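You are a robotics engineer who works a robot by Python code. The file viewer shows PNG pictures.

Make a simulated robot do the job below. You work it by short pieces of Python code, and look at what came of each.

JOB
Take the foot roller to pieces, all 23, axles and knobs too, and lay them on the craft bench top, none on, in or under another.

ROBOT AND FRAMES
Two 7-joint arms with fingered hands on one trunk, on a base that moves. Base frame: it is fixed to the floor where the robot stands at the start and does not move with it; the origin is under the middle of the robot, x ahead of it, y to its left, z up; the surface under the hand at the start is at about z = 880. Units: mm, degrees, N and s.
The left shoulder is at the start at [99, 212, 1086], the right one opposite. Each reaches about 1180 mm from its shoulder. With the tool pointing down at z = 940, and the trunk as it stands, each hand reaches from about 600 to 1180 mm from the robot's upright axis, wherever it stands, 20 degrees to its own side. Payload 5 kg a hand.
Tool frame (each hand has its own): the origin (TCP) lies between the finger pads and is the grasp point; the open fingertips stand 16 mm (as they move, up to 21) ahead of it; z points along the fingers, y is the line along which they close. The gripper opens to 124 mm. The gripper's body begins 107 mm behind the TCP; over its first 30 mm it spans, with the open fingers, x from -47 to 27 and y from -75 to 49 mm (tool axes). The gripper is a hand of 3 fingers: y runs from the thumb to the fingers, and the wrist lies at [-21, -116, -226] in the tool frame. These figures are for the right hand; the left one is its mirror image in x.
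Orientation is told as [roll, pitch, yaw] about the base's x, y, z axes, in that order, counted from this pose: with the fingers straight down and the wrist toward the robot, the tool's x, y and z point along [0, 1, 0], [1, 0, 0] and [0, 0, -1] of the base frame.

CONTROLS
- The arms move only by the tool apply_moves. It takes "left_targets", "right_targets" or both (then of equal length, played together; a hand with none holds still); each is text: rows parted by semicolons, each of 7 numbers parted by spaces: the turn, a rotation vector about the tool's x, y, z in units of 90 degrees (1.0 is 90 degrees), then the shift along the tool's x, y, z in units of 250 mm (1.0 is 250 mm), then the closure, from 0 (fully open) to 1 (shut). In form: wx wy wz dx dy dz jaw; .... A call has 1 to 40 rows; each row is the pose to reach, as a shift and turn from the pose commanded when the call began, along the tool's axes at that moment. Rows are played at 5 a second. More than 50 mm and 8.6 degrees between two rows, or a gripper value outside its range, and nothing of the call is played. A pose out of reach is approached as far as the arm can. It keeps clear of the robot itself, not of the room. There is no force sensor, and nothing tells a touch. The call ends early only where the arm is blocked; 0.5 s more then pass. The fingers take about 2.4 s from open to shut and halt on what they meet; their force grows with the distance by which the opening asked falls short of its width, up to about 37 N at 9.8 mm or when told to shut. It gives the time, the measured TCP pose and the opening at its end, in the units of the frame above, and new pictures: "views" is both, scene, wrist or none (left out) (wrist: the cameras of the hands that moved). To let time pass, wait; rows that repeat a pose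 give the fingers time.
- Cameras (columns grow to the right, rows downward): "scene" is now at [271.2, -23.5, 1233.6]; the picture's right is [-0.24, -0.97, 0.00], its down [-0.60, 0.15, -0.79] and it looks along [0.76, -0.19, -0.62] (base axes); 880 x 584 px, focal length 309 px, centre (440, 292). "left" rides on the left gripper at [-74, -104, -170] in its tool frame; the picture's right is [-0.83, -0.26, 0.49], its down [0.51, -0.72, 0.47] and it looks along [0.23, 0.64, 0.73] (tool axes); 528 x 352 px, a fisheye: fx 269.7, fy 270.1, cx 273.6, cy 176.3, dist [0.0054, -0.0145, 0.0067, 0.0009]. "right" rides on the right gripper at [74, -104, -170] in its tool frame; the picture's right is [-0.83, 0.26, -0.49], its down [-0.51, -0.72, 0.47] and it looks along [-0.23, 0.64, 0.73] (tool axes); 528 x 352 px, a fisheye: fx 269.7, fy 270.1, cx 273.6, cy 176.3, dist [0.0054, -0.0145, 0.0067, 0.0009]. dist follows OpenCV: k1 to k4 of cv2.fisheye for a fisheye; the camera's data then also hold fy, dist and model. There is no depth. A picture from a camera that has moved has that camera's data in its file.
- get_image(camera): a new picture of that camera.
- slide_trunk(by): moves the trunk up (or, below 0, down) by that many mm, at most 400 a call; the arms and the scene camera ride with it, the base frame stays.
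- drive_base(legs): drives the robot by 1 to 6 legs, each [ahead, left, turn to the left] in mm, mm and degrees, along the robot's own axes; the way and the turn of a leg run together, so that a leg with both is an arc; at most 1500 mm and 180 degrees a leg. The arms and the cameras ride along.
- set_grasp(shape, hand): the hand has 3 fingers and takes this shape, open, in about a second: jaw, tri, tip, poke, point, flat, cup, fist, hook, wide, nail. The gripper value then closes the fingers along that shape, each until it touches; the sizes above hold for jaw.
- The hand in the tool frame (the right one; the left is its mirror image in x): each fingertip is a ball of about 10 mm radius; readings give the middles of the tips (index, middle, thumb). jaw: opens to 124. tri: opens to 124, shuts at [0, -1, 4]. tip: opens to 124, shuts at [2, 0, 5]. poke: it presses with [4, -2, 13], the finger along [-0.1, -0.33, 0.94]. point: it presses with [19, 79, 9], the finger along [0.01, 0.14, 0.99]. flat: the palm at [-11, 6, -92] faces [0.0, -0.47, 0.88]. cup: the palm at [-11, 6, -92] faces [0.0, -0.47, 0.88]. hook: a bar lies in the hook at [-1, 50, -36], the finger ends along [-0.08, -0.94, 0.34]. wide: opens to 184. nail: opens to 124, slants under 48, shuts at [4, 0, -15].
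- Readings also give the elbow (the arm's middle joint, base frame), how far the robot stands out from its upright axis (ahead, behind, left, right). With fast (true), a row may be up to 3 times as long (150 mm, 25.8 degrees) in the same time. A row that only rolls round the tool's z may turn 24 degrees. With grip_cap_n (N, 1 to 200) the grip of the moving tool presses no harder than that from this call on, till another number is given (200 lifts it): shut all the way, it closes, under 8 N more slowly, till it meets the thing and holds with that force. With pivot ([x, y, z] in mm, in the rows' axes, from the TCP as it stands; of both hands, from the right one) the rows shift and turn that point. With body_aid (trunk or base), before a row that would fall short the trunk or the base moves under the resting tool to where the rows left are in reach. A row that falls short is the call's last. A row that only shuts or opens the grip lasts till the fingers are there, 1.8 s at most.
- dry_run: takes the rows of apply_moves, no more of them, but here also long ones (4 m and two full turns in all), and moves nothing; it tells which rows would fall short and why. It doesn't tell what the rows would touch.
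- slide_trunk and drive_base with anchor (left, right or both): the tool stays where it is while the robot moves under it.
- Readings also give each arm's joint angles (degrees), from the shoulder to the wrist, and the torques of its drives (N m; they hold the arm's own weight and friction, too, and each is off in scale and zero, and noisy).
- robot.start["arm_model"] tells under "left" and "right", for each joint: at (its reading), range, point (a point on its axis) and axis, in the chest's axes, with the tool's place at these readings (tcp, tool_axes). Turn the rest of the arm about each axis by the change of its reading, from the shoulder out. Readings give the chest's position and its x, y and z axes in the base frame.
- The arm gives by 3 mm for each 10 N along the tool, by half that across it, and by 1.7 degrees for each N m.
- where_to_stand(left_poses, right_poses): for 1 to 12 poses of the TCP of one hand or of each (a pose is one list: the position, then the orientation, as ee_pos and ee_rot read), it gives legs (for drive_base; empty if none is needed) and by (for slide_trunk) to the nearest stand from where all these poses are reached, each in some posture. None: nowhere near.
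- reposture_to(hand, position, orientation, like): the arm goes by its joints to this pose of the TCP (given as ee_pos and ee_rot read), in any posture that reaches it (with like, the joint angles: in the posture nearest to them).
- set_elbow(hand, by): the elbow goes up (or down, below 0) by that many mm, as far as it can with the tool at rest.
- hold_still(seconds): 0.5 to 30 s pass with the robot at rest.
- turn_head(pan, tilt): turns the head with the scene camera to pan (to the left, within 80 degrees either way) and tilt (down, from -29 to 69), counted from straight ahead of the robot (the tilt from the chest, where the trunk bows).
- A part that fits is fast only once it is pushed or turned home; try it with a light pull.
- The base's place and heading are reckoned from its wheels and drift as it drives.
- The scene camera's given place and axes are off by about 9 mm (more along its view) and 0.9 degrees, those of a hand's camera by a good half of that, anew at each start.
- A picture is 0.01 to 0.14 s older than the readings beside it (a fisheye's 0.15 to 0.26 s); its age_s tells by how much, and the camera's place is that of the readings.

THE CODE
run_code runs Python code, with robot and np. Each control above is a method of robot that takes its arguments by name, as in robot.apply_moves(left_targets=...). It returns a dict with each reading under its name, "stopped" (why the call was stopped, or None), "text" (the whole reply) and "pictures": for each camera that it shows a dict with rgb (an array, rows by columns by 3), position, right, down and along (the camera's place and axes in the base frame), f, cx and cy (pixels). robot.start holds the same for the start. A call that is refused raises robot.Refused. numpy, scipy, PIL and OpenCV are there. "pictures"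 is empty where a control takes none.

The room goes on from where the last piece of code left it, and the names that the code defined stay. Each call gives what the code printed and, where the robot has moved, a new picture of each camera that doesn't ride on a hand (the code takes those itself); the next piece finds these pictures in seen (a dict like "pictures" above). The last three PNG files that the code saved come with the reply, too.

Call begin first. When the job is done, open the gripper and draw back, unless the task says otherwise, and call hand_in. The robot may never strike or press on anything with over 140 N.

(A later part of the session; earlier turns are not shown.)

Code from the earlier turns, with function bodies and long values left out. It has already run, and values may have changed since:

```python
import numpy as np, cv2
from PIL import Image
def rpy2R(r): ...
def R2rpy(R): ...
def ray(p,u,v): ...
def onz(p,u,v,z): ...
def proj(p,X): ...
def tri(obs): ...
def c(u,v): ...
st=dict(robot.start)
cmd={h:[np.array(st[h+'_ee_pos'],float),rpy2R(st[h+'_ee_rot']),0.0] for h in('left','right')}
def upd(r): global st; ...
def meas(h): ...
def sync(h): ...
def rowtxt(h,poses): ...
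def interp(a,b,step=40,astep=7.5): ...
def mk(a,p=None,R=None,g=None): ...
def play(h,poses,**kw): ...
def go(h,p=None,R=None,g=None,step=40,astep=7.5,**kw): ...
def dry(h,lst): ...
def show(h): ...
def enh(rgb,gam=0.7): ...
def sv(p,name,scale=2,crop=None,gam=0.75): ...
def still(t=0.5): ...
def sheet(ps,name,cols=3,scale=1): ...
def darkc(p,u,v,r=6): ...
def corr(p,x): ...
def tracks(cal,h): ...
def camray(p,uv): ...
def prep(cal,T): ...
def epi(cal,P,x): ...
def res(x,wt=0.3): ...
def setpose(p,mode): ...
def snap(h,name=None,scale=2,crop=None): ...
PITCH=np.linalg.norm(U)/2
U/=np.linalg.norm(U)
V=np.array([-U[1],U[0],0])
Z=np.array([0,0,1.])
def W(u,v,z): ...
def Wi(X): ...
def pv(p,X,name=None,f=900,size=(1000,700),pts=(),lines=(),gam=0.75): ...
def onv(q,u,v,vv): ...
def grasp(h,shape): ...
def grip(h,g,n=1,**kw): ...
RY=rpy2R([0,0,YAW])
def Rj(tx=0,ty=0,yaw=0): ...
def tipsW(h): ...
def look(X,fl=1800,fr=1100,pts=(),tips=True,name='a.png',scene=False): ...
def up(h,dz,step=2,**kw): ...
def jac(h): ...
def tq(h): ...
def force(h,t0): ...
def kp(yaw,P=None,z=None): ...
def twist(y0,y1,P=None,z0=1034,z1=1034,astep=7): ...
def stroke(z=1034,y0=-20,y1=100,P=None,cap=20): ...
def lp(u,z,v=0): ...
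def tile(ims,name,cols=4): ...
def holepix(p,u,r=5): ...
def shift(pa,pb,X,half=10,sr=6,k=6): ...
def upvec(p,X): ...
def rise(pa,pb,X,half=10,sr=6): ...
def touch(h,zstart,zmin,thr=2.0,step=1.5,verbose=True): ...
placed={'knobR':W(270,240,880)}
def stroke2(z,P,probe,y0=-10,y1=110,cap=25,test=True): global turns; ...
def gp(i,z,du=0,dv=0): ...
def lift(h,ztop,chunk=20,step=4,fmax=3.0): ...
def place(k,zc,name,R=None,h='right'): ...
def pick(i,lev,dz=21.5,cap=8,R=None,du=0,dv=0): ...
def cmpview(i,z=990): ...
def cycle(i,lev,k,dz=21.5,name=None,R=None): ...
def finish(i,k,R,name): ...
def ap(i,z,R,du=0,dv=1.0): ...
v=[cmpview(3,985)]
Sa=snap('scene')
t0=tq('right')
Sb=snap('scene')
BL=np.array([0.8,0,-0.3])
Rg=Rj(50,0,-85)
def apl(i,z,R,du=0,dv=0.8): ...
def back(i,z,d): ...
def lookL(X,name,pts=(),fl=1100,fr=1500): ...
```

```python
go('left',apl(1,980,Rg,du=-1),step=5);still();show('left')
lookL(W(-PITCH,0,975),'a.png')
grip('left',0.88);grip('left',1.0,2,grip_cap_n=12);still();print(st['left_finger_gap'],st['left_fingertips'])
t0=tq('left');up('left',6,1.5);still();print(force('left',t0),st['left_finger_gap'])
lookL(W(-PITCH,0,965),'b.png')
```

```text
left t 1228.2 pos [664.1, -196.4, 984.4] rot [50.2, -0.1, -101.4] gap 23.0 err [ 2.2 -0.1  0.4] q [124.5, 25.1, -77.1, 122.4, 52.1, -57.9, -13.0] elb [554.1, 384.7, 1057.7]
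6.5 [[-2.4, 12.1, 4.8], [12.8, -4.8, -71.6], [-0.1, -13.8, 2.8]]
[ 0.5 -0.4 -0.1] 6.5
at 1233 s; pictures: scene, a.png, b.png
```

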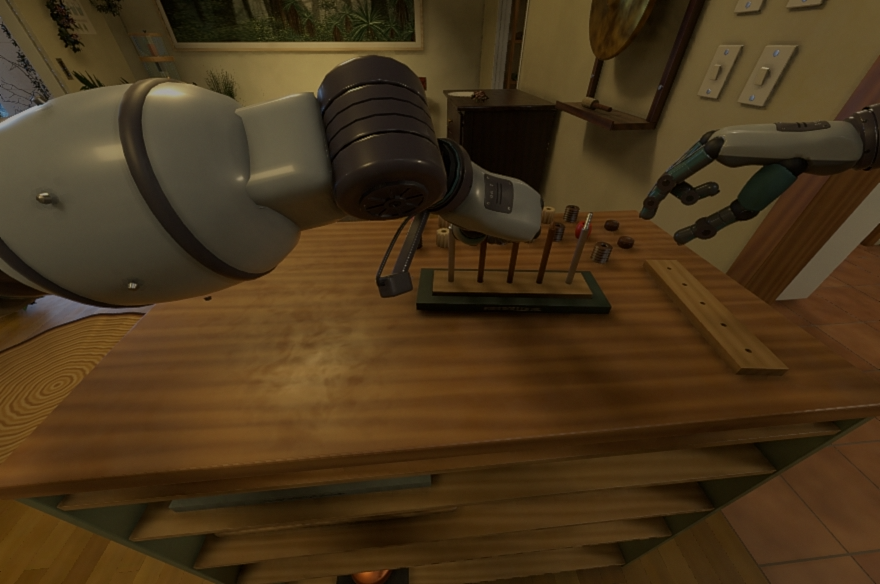

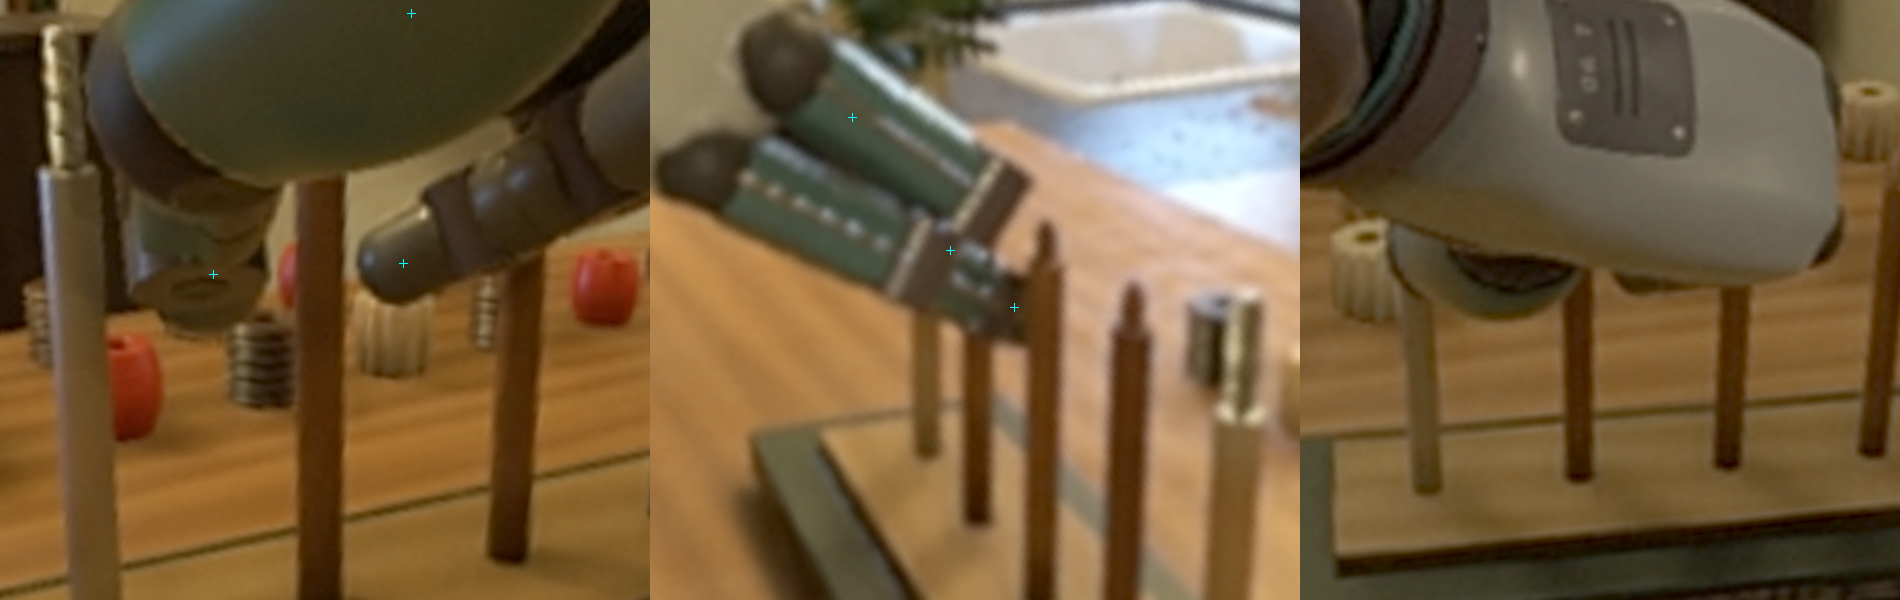

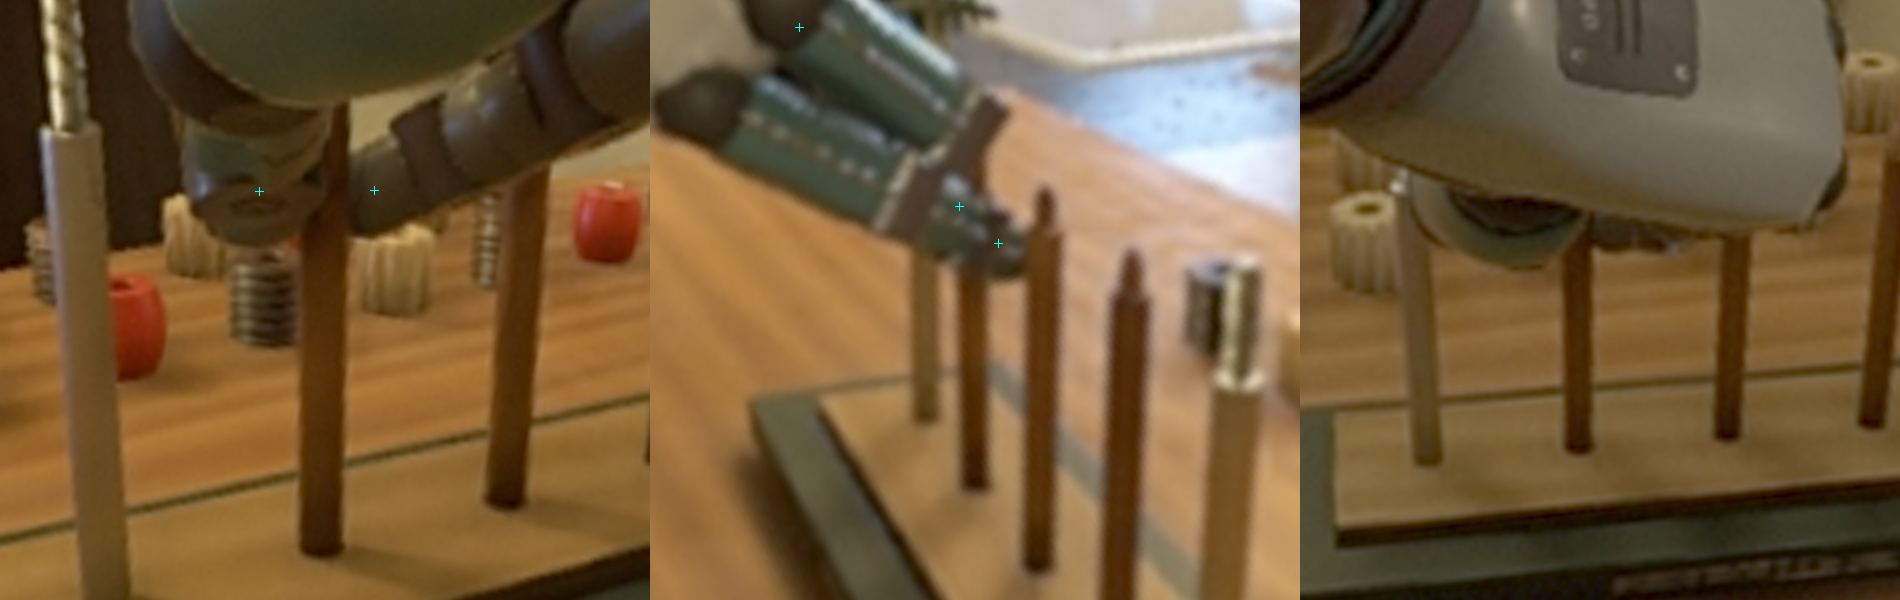

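```python
t0=tq('left');up('left',20,2);still();print(force('left',t0),st['left_finger_gap'])
lookL(W(-PITCH,0,955),'b.png')
```

```text
[ 0.3 -0.7 -0.5] 5.0
at 1236 s; pictures: scene, b.png
```

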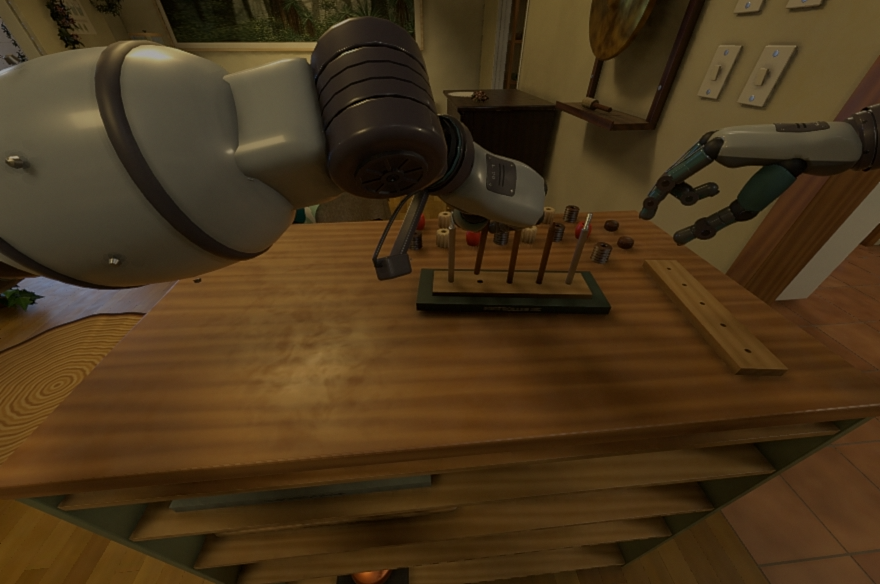

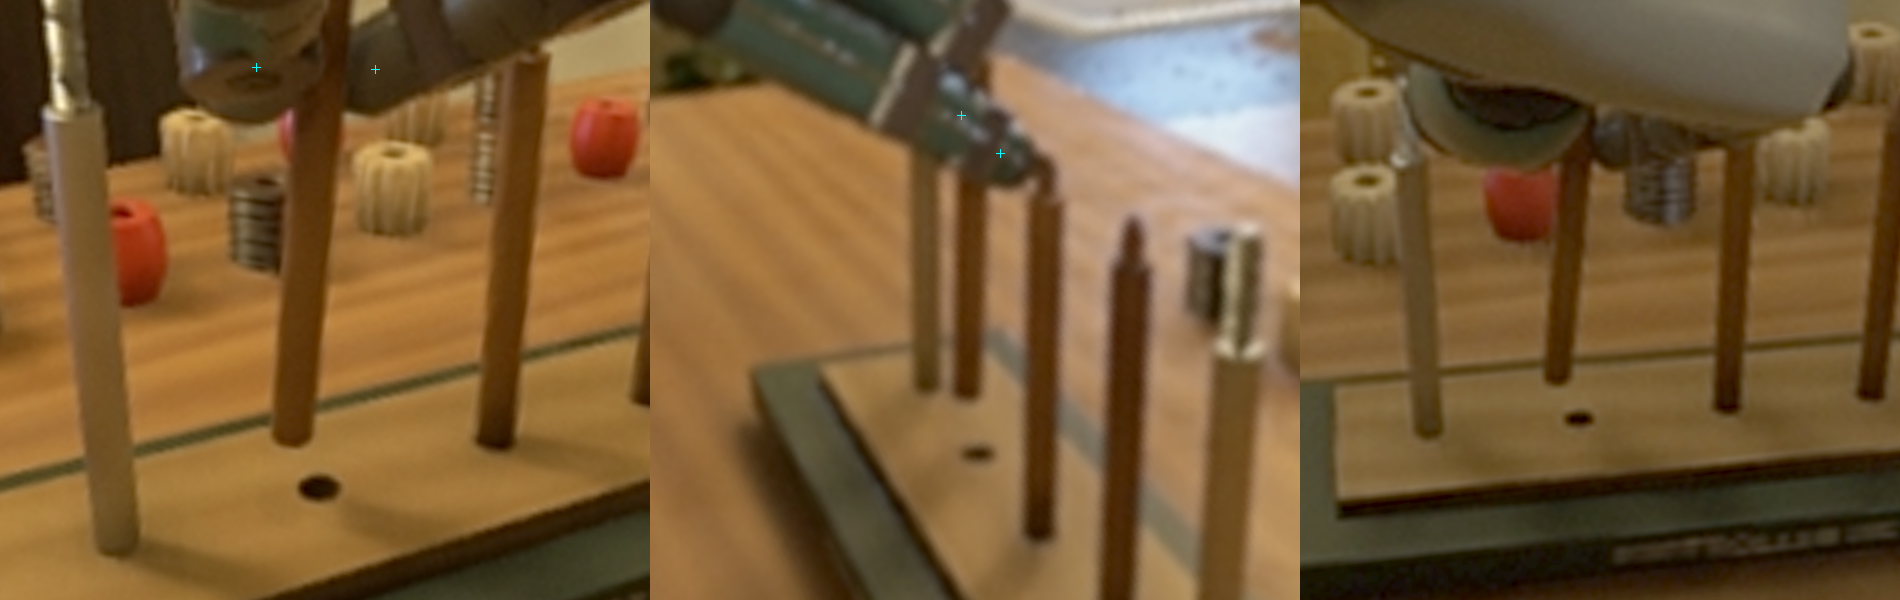

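```python
up('left',120,20);print(st['left_finger_gap'])
Rl=Rj(-42,0,0)
go('left',W(-340,40,1100),Rj(10,0,-45),step=25,astep=5);go('left',W(-340,110,1000),Rl,step=25,astep=5);go('left',W(-340,110,935),step=15);still();show('left')
l=snap('left');S=snap('scene')
X=W(-310,110,925)
Ax=cmd['left'][1]@Rg.T@(-Z);c=tipsW('left');c=(c[0]+c[2])/2
pv(l,X,'a.png',f=900,size=(900,700),pts=[c,c+85*Ax,c-32*Ax]);pv(S,X,'b.png',f=2000,size=(900,700),gam=0.6);
```

```text
5.7
left t 1245.8 pos [853.6, 50.8, 936.5] rot [-42.0, 0.1, -16.7] gap 4.9 err [ 0.5 -0.5  1.5] q [112.9, 44.4, -66.4, 92.4, 94.0, -51.8, 39.4] elb [458.6, 524.2, 988.1]
at 1246 s; pictures: scene, a.png, b.png
```

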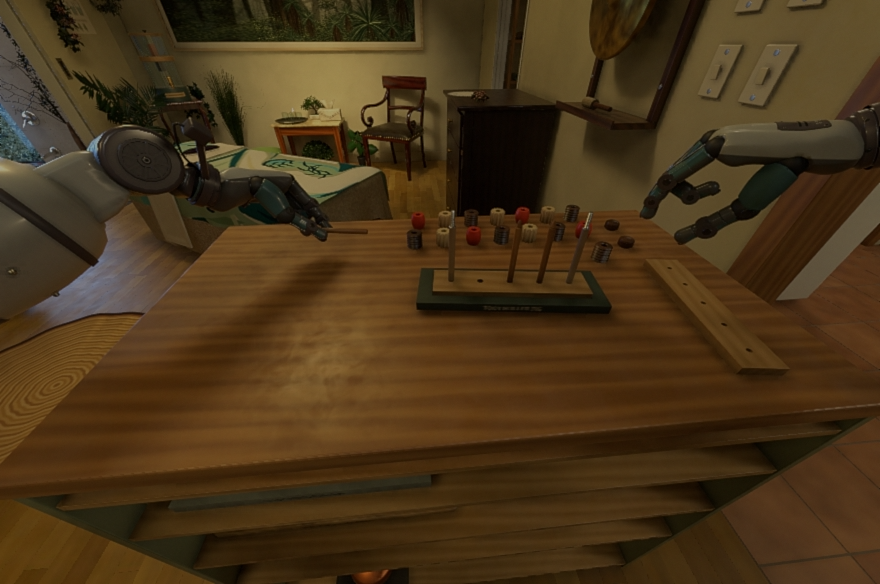

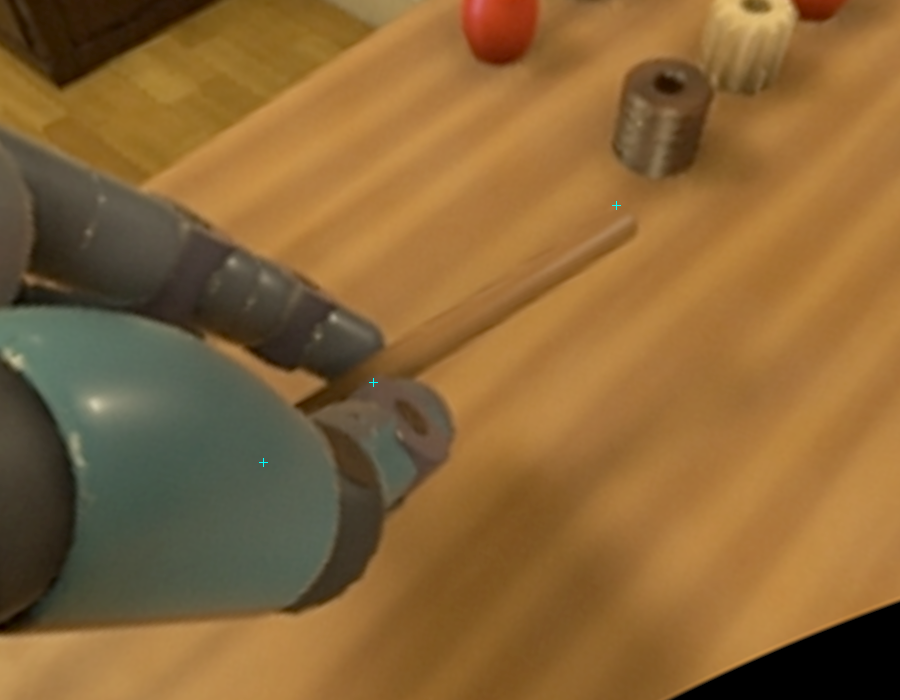

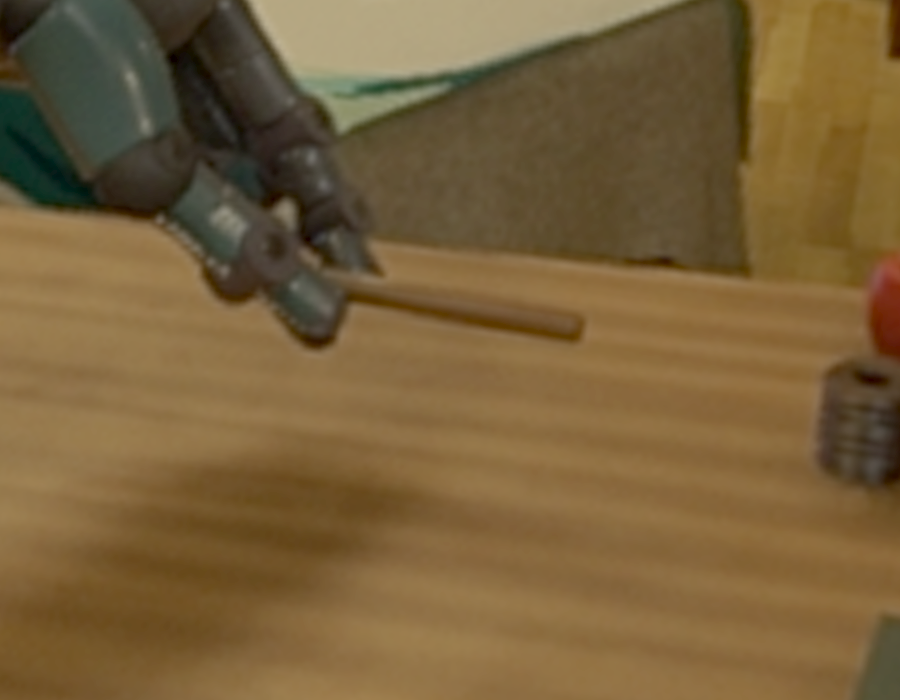

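```python
r=robot.set_elbow(hand='left',by=110);upd(r);show('left');print(r['stopped'],st['left_finger_gap'])
print(touch('left',900,884,thr=1.5));show('left')
l=snap('left');S=snap('scene');X=W(-310,110,885)
tile([pv(l,X,f=900,size=(800,600))['im'],pv(S,X,f=2400,size=(800,600),gam=0.6)['im']],'a.png',2)
```

```text
left t 1247.4 pos [854.8, 52.7, 935.2] rot [-42.0, 0.1, -16.7] gap 6.6 err [1.7 1.4 0.2] q [131.3, 46.6, -94.1, 92.3, 110.1, -37.3, 34.9] elb [456.6, 534.3, 1094.8]
None 6.6
(898.5 898.4 -0.4) (897.0 897.5 -0.2) (895.5 895.3 -2.0)
True
left t 1252.6 pos [853.3, 52.2, 895.3] rot [-42.0, 0.1, -16.7] gap 5.7 err [ 0.2  0.9 -0.2] q [129.5, 46.6, -95.6, 92.4, 109.7, -34.6, 33.6] elb [454.8, 533.5, 1077.5]
at 1253 s; pictures: scene, a.png
```

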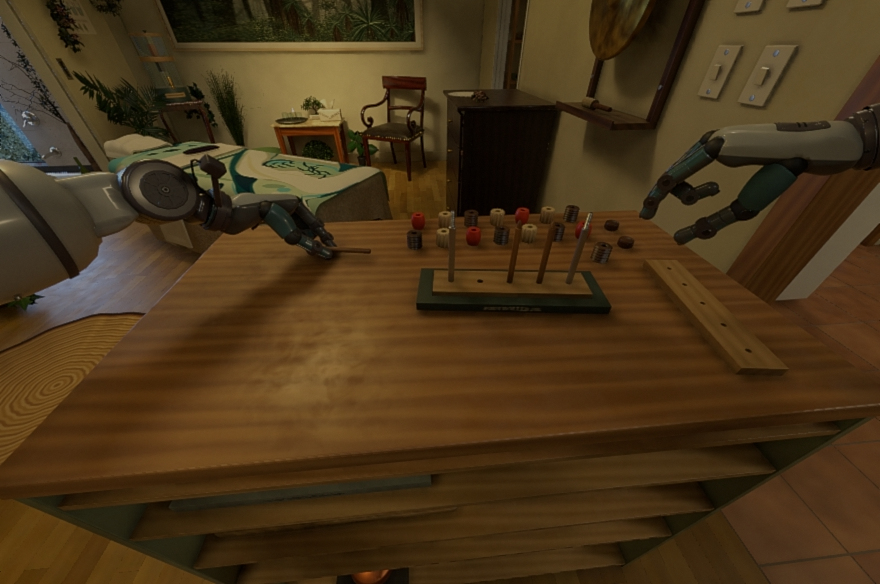

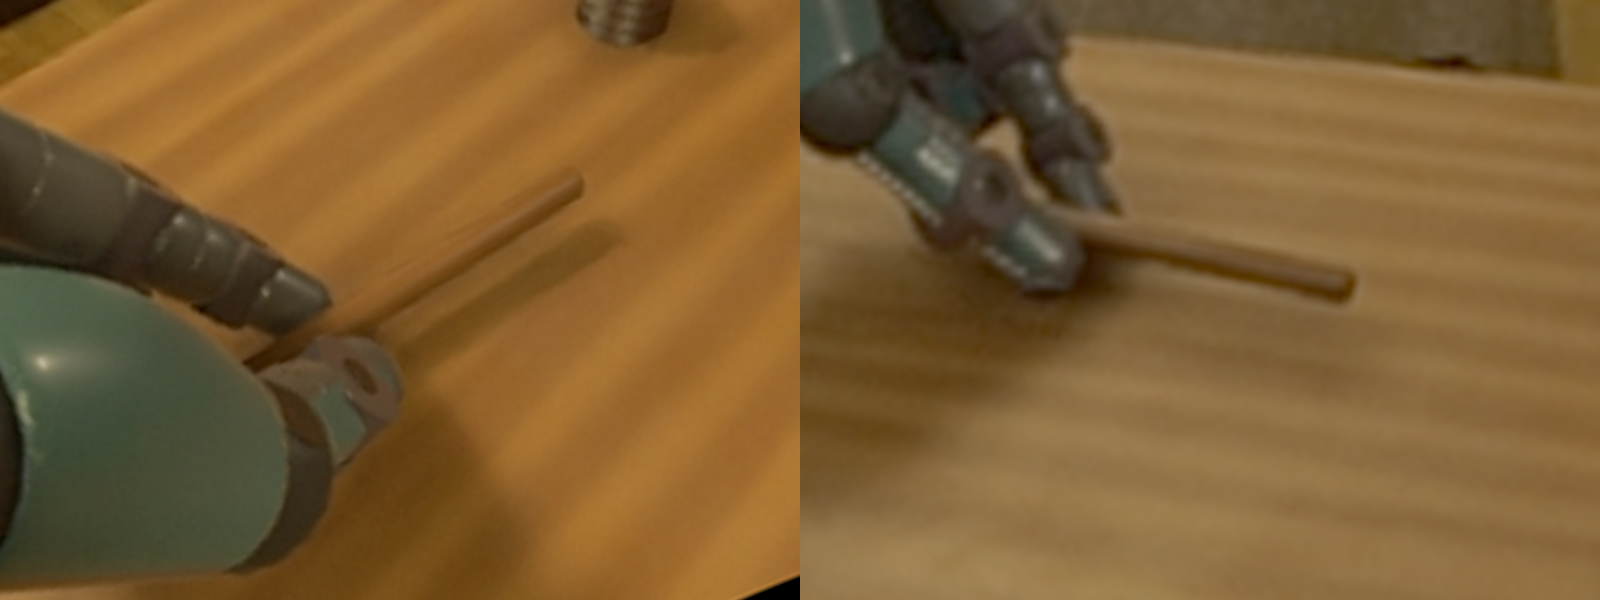

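```python
def lv(X): 
    return np.hstack([pv(snap('left'),X,f=800,size=(600,450))['im'],pv(snap('scene'),X,f=2000,size=(600,450),gam=0.6)['im']])
go('left',cmd['left'][0]+1.8*Z,Rj(-33.5,0,0),astep=2);still();v=[lv(X)]
grip('left',1.0,3,grip_cap_n=3);grip('left',1.0,3,grip_cap_n=1);still();v.append(lv(X));print(st['left_finger_gap'])
for g in(0.93,0.9,0.87): 
    grip('left',g,2);print(g,st['left_finger_gap'])
still(1);v.append(lv(X));tile(v,'a.png',1)
```

```text
5.2
0.93 6.8
0.9 10.5
0.87 14.2
at 1260 s; pictures: scene, a.png
```

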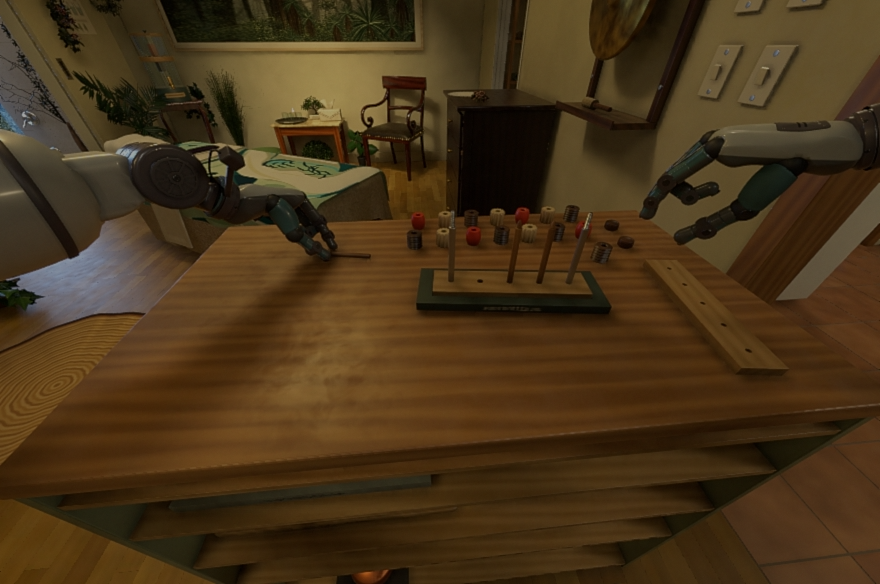

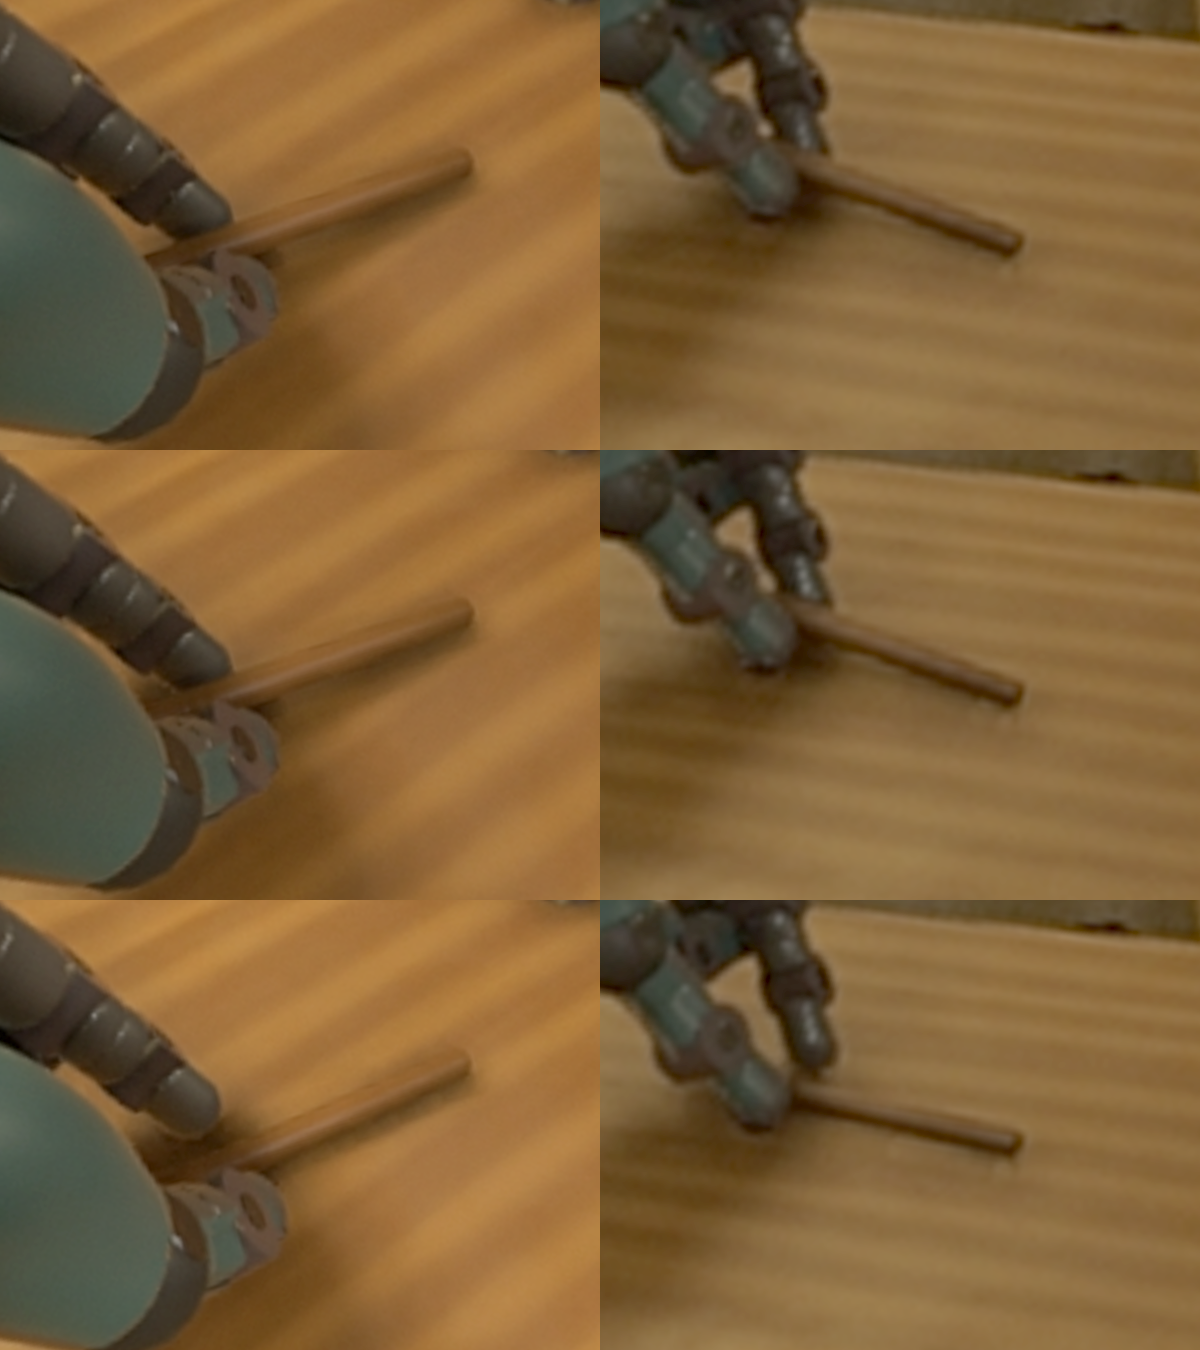

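```python
grip('left',0.82,2);up('left',20,4);up('left',30,15);still();v=[lv(X)];still(3);v.append(lv(X));tile(v,'a.png',1)
placed['ax1']=X
def approach(i):
    go('left',[*cmd['left'][0][:2],1050],step=30)
    go('left',W(-250,-20,1090),Rj(10,0,-50),step=30,astep=6)
    go('left',back(i,1060,60),Rg,step=30,astep=6);go('left',back(i,980,45),step=20);go('left',back(i,980,22),step=8);still();show('left')
approach(2)
lookL(W(0,0,975),'b.png',[W(0,0.8,z) for z in(980,1002,905)])
```

```text
left t 1276.3 pos [631.9, -240.5, 997.1] rot [49.8, -0.1, -101.3] gap 19.7 err [ 0.6 -0.4 -1.1] q [144.0, 20.3, -93.4, 121.9, 51.4, -48.4, 5.5] elb [544.3, 346.9, 1197.2]
at 1276 s; pictures: scene, a.png, b.png
```

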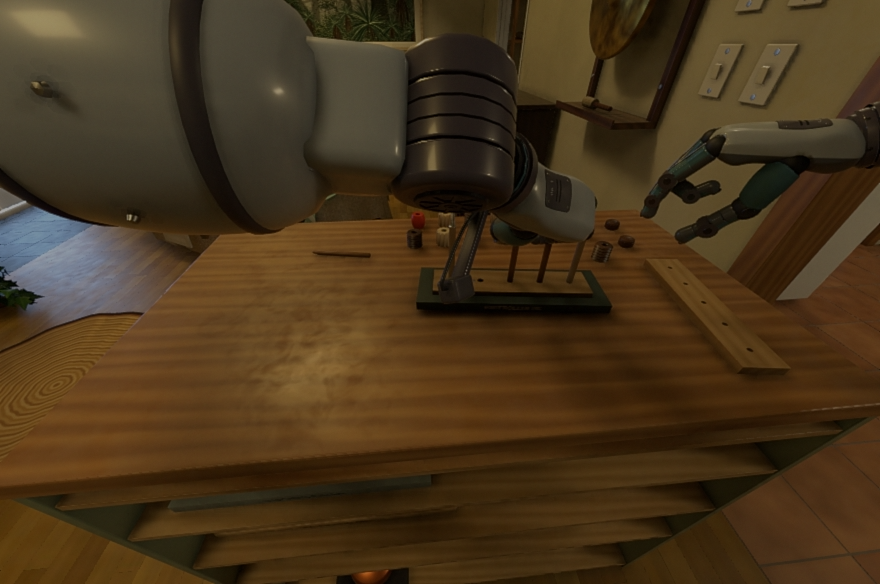

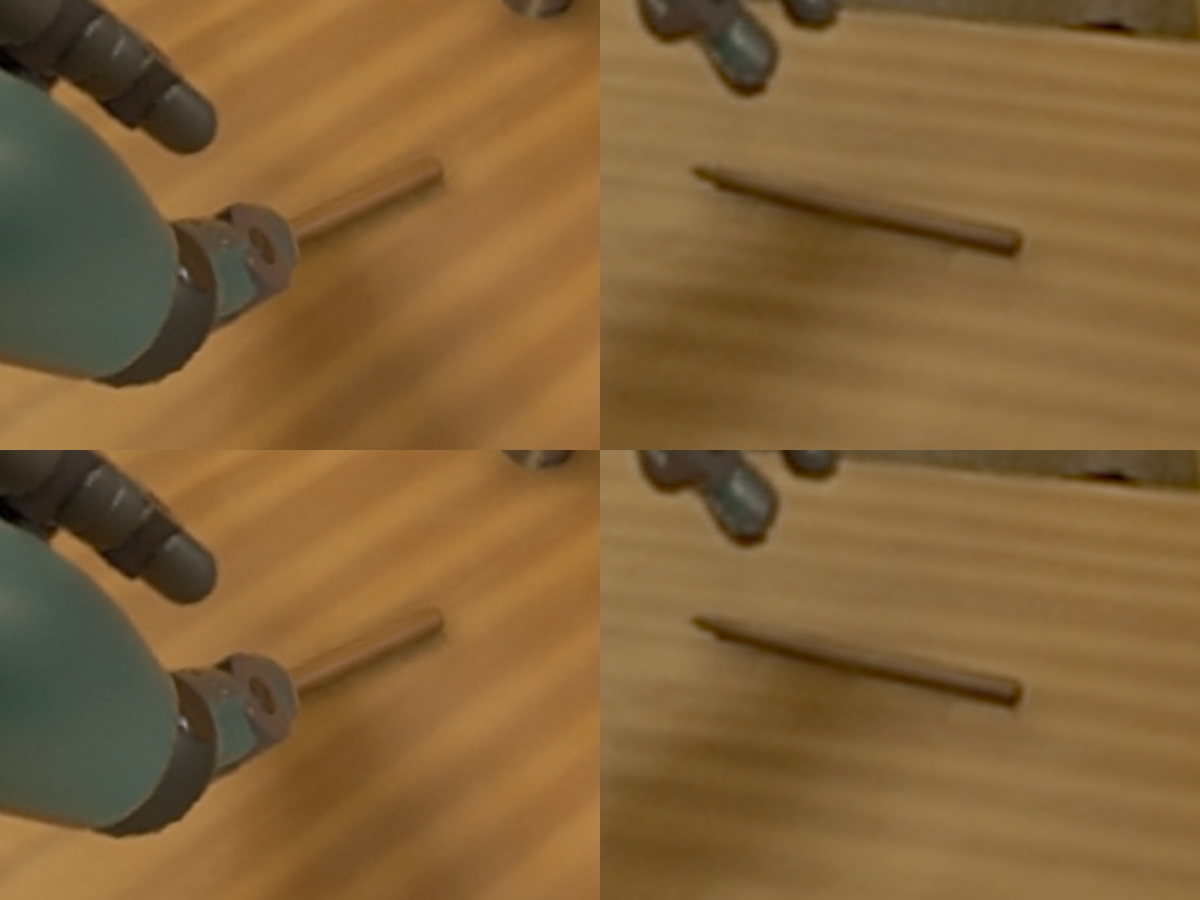

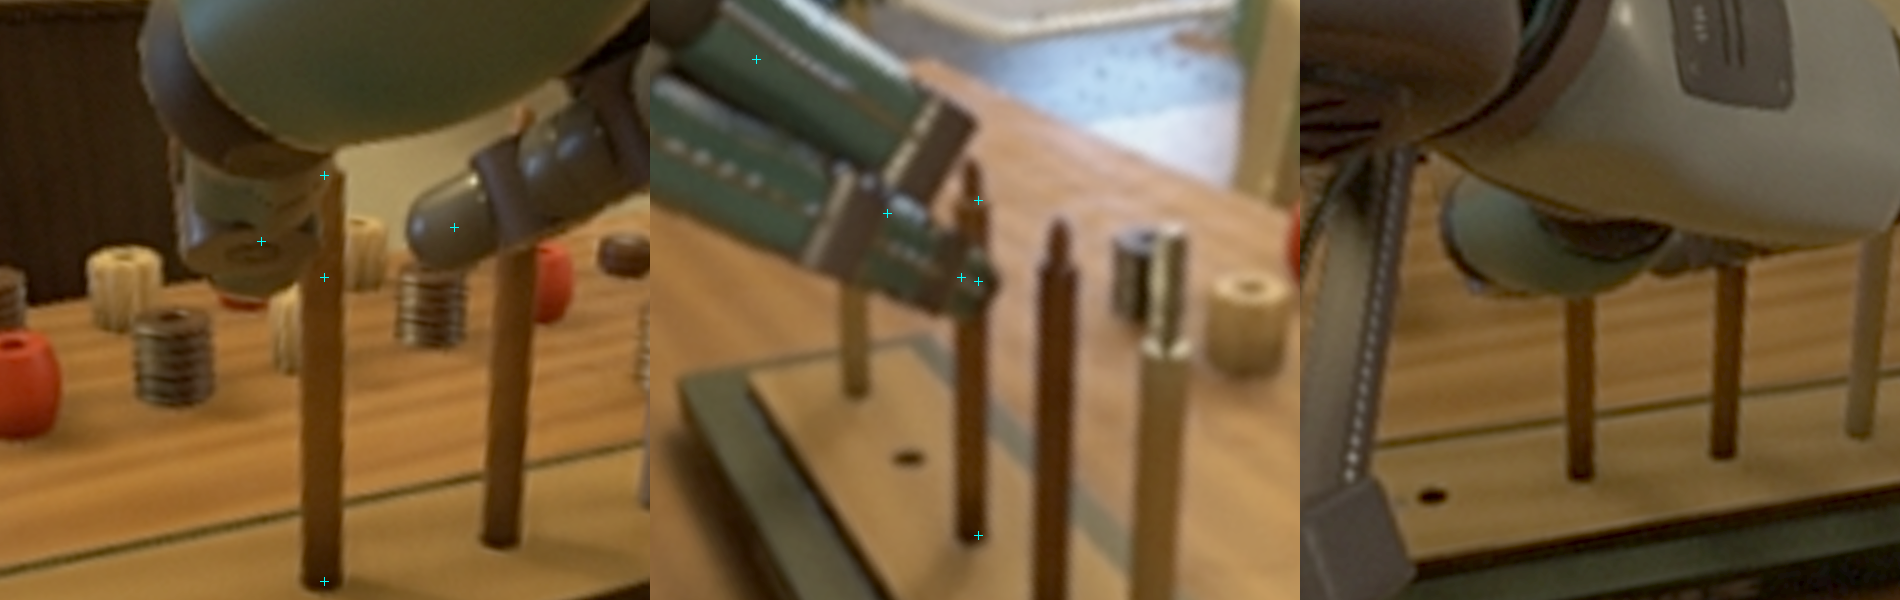

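```python
def pull(i,du=0,dv=0):
    go('left',apl(i,980,Rg,du=du,dv=dv),step=5);still()
    grip('left',0.88);grip('left',1.0,2,grip_cap_n=12);still();print(st['left_finger_gap'],st['left_fingertips'])
    if st['left_finger_gap']<3: return False
    t0=tq('left');up('left',4,1.5);still();print(force('left',t0),st['left_finger_gap'])
    lookL(W((i-2)*PITCH,0,955),'a.png')
    if force('left',t0)[2]>1.0: return False
    up('left',22,2);still();print(force('left',t0),st['left_finger_gap'])
    lookL(W((i-2)*PITCH,0,955),'a.png');return st['left_finger_gap']>3
def carry(u,v_,roll=-35):
    up('left',120,20)
    go('left',W(u,(v_-20)/2,1100),Rj(10,0,-45),step=25,astep=5);go('left',W(u,v_,1000),Rj(roll,0,0),step=25,astep=5);go('left',W(u,v_,915),step=15);still();show('left')
    tile([lv(W(u+30,v_,900))],'b.png',1)
if pull(2,-0.3,-0.2): carry(-340,40)
```

```text
3.1 [[-4.7, 12.1, 5.5], [11.6, -4.0, -69.6], [-0.1, -13.1, 3.8]]
[ 0.3 -1.1  4. ] 2.8
at 1282 s; pictures: scene, a.png
```

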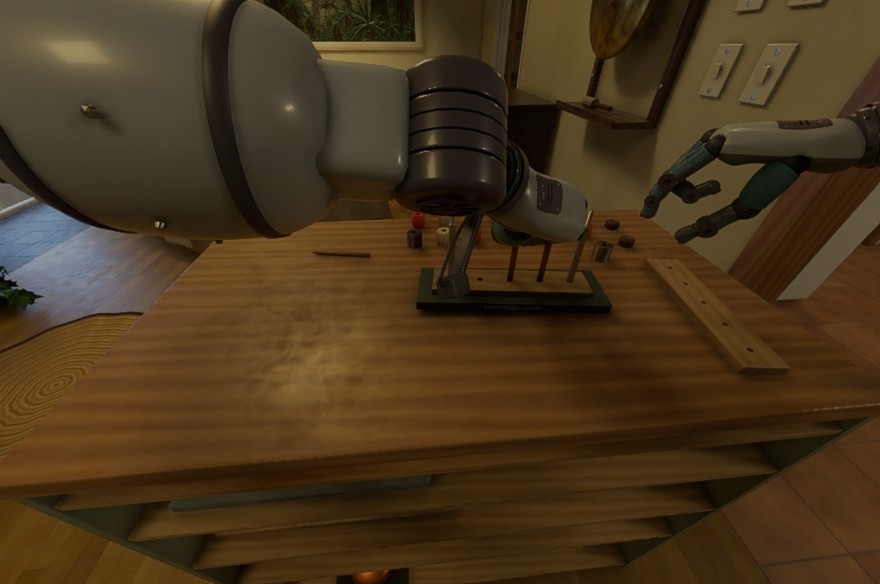

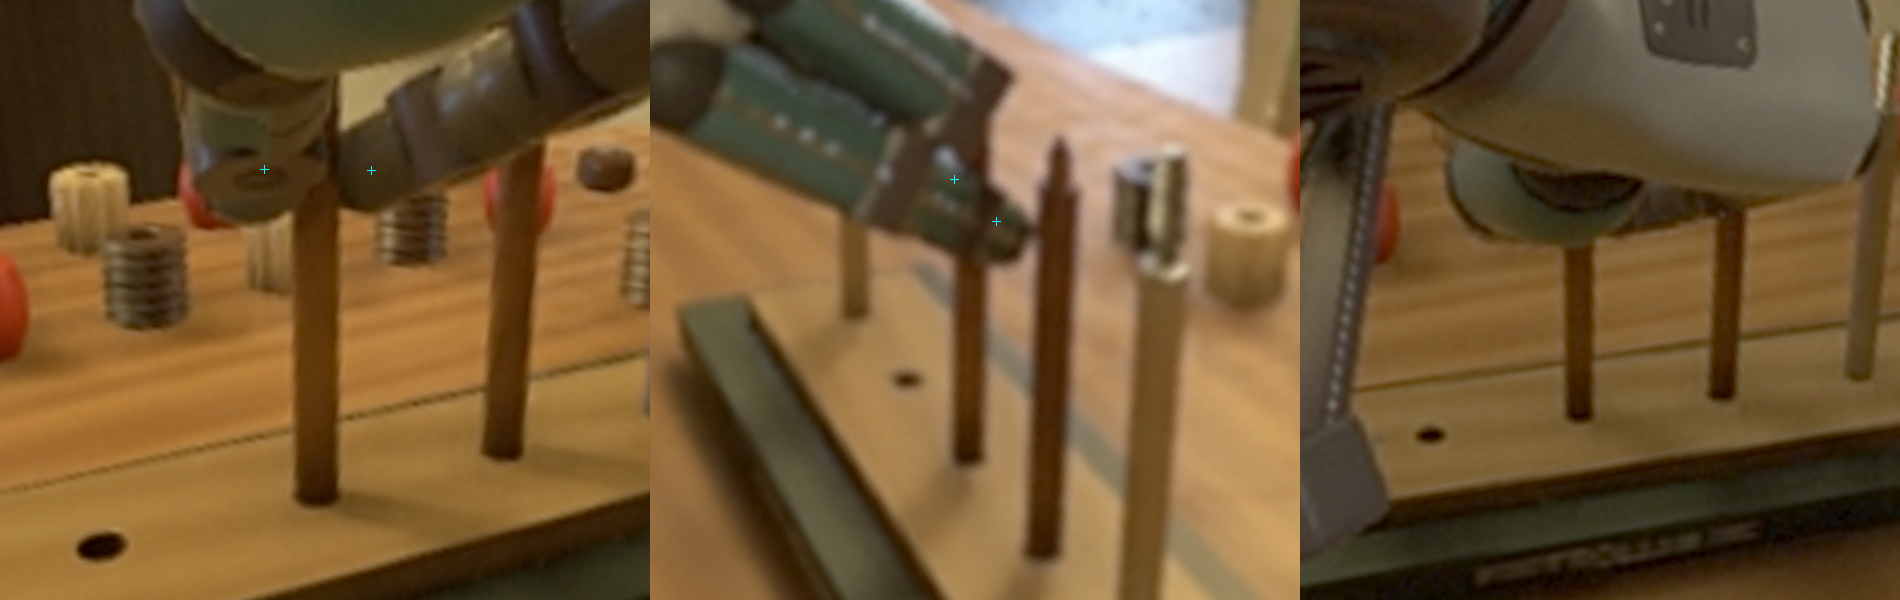

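```python
tA=tq('left');up('left',-1.5,1.5);p0=cmd['left'][0].copy()
for du,dv in((-1.5,0),(0,1.5),(1.5,0),(0,-1.5),(0,0)):
    go('left',p0+du*U+dv*V,step=1);still();print(du,dv,force('left',tA),st['left_finger_gap'],st['left_ee_pos'])
lookL(W(0,0,955),'a.png')
```

```text
-1.5 0 [ 1.1  0.8 -0.7] 3.7 [648.8, -242.0, 986.2]
0 1.5 [ 0.1 -0.7 -0.4] 3.7 [649.2, -244.0, 986.0]
1.5 0 [ 0.1 -0.5  0. ] 3.7 [648.0, -245.9, 986.8]
0 -1.5 [-0.1 -0.1 -0.1] 3.7 [648.4, -243.3, 986.2]
0 0 [-0.   0.   0.4] 3.7 [648.0, -243.8, 987.3]
at 1289 s; pictures: scene, a.png
```

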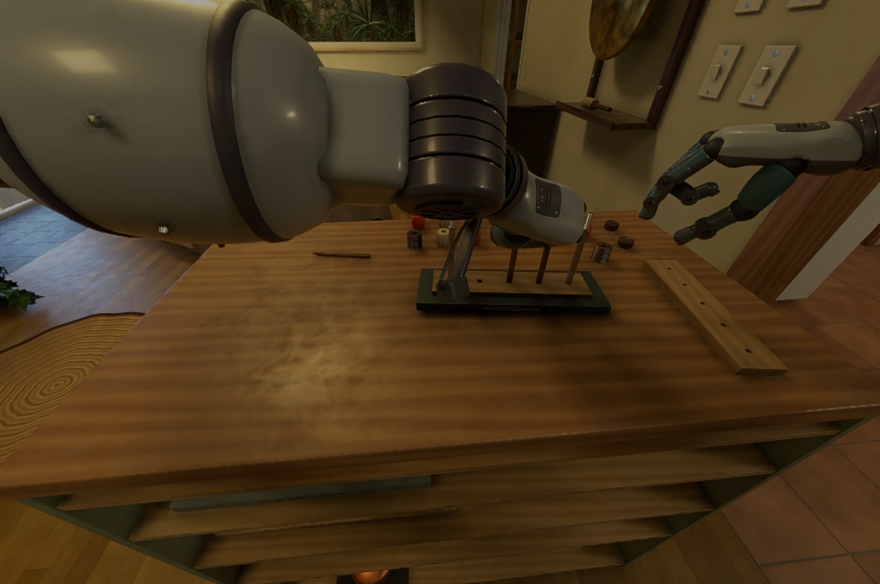

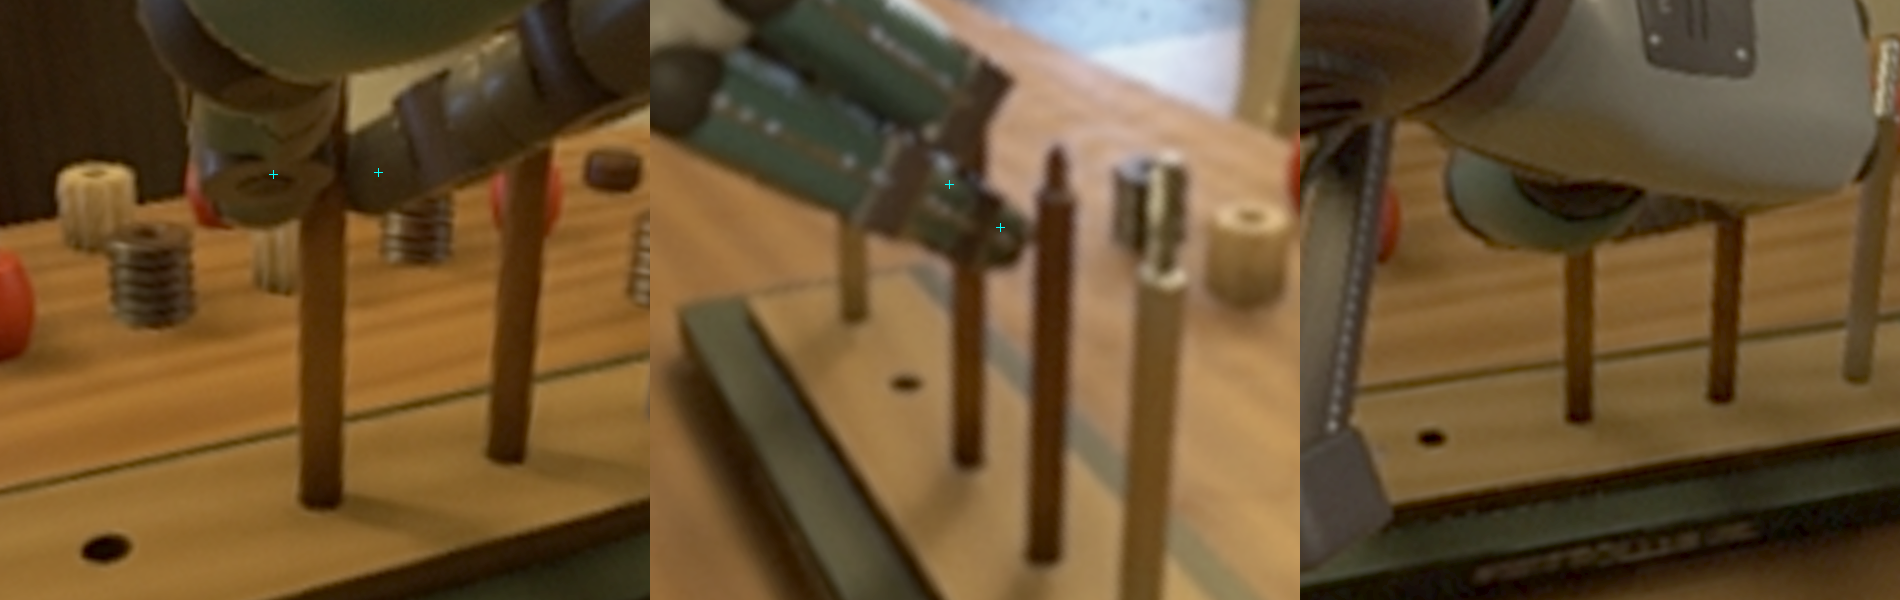

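```python
go('left',apl(2,980,Rg,du=-0.3,dv=-0.2),step=1);grip('left',0.9,2);grip('left',0.84,2);still()
lookL(W(0,0,955),'a.png',[W(0,0,z) for z in(980,1002,905)])
go('left',apl(2,975,Rg,du=-0.8,dv=0.5),step=2);still()
grip('left',1.0,3,grip_cap_n=5);still();print(st['left_finger_gap'],st['left_fingertips'])
t0=tq('left')
for k in range(2):
    up('left',2,1);still();print(force('left',t0),st['left_finger_gap'],st['left_ee_pos'])
lookL(W(0,0,955),'b.png')
```

```text
6.3 [[-3.2, 13.0, 5.0], [12.3, -4.6, -68.2], [-0.7, -14.4, 4.0]]
[0.8 0.1 3.5] 6.3 [651.0, -242.9, 981.1]
[0.7 0.2 3.2] 6.3 [649.9, -244.4, 980.9]
at 1299 s; pictures: scene, a.png, b.png
```

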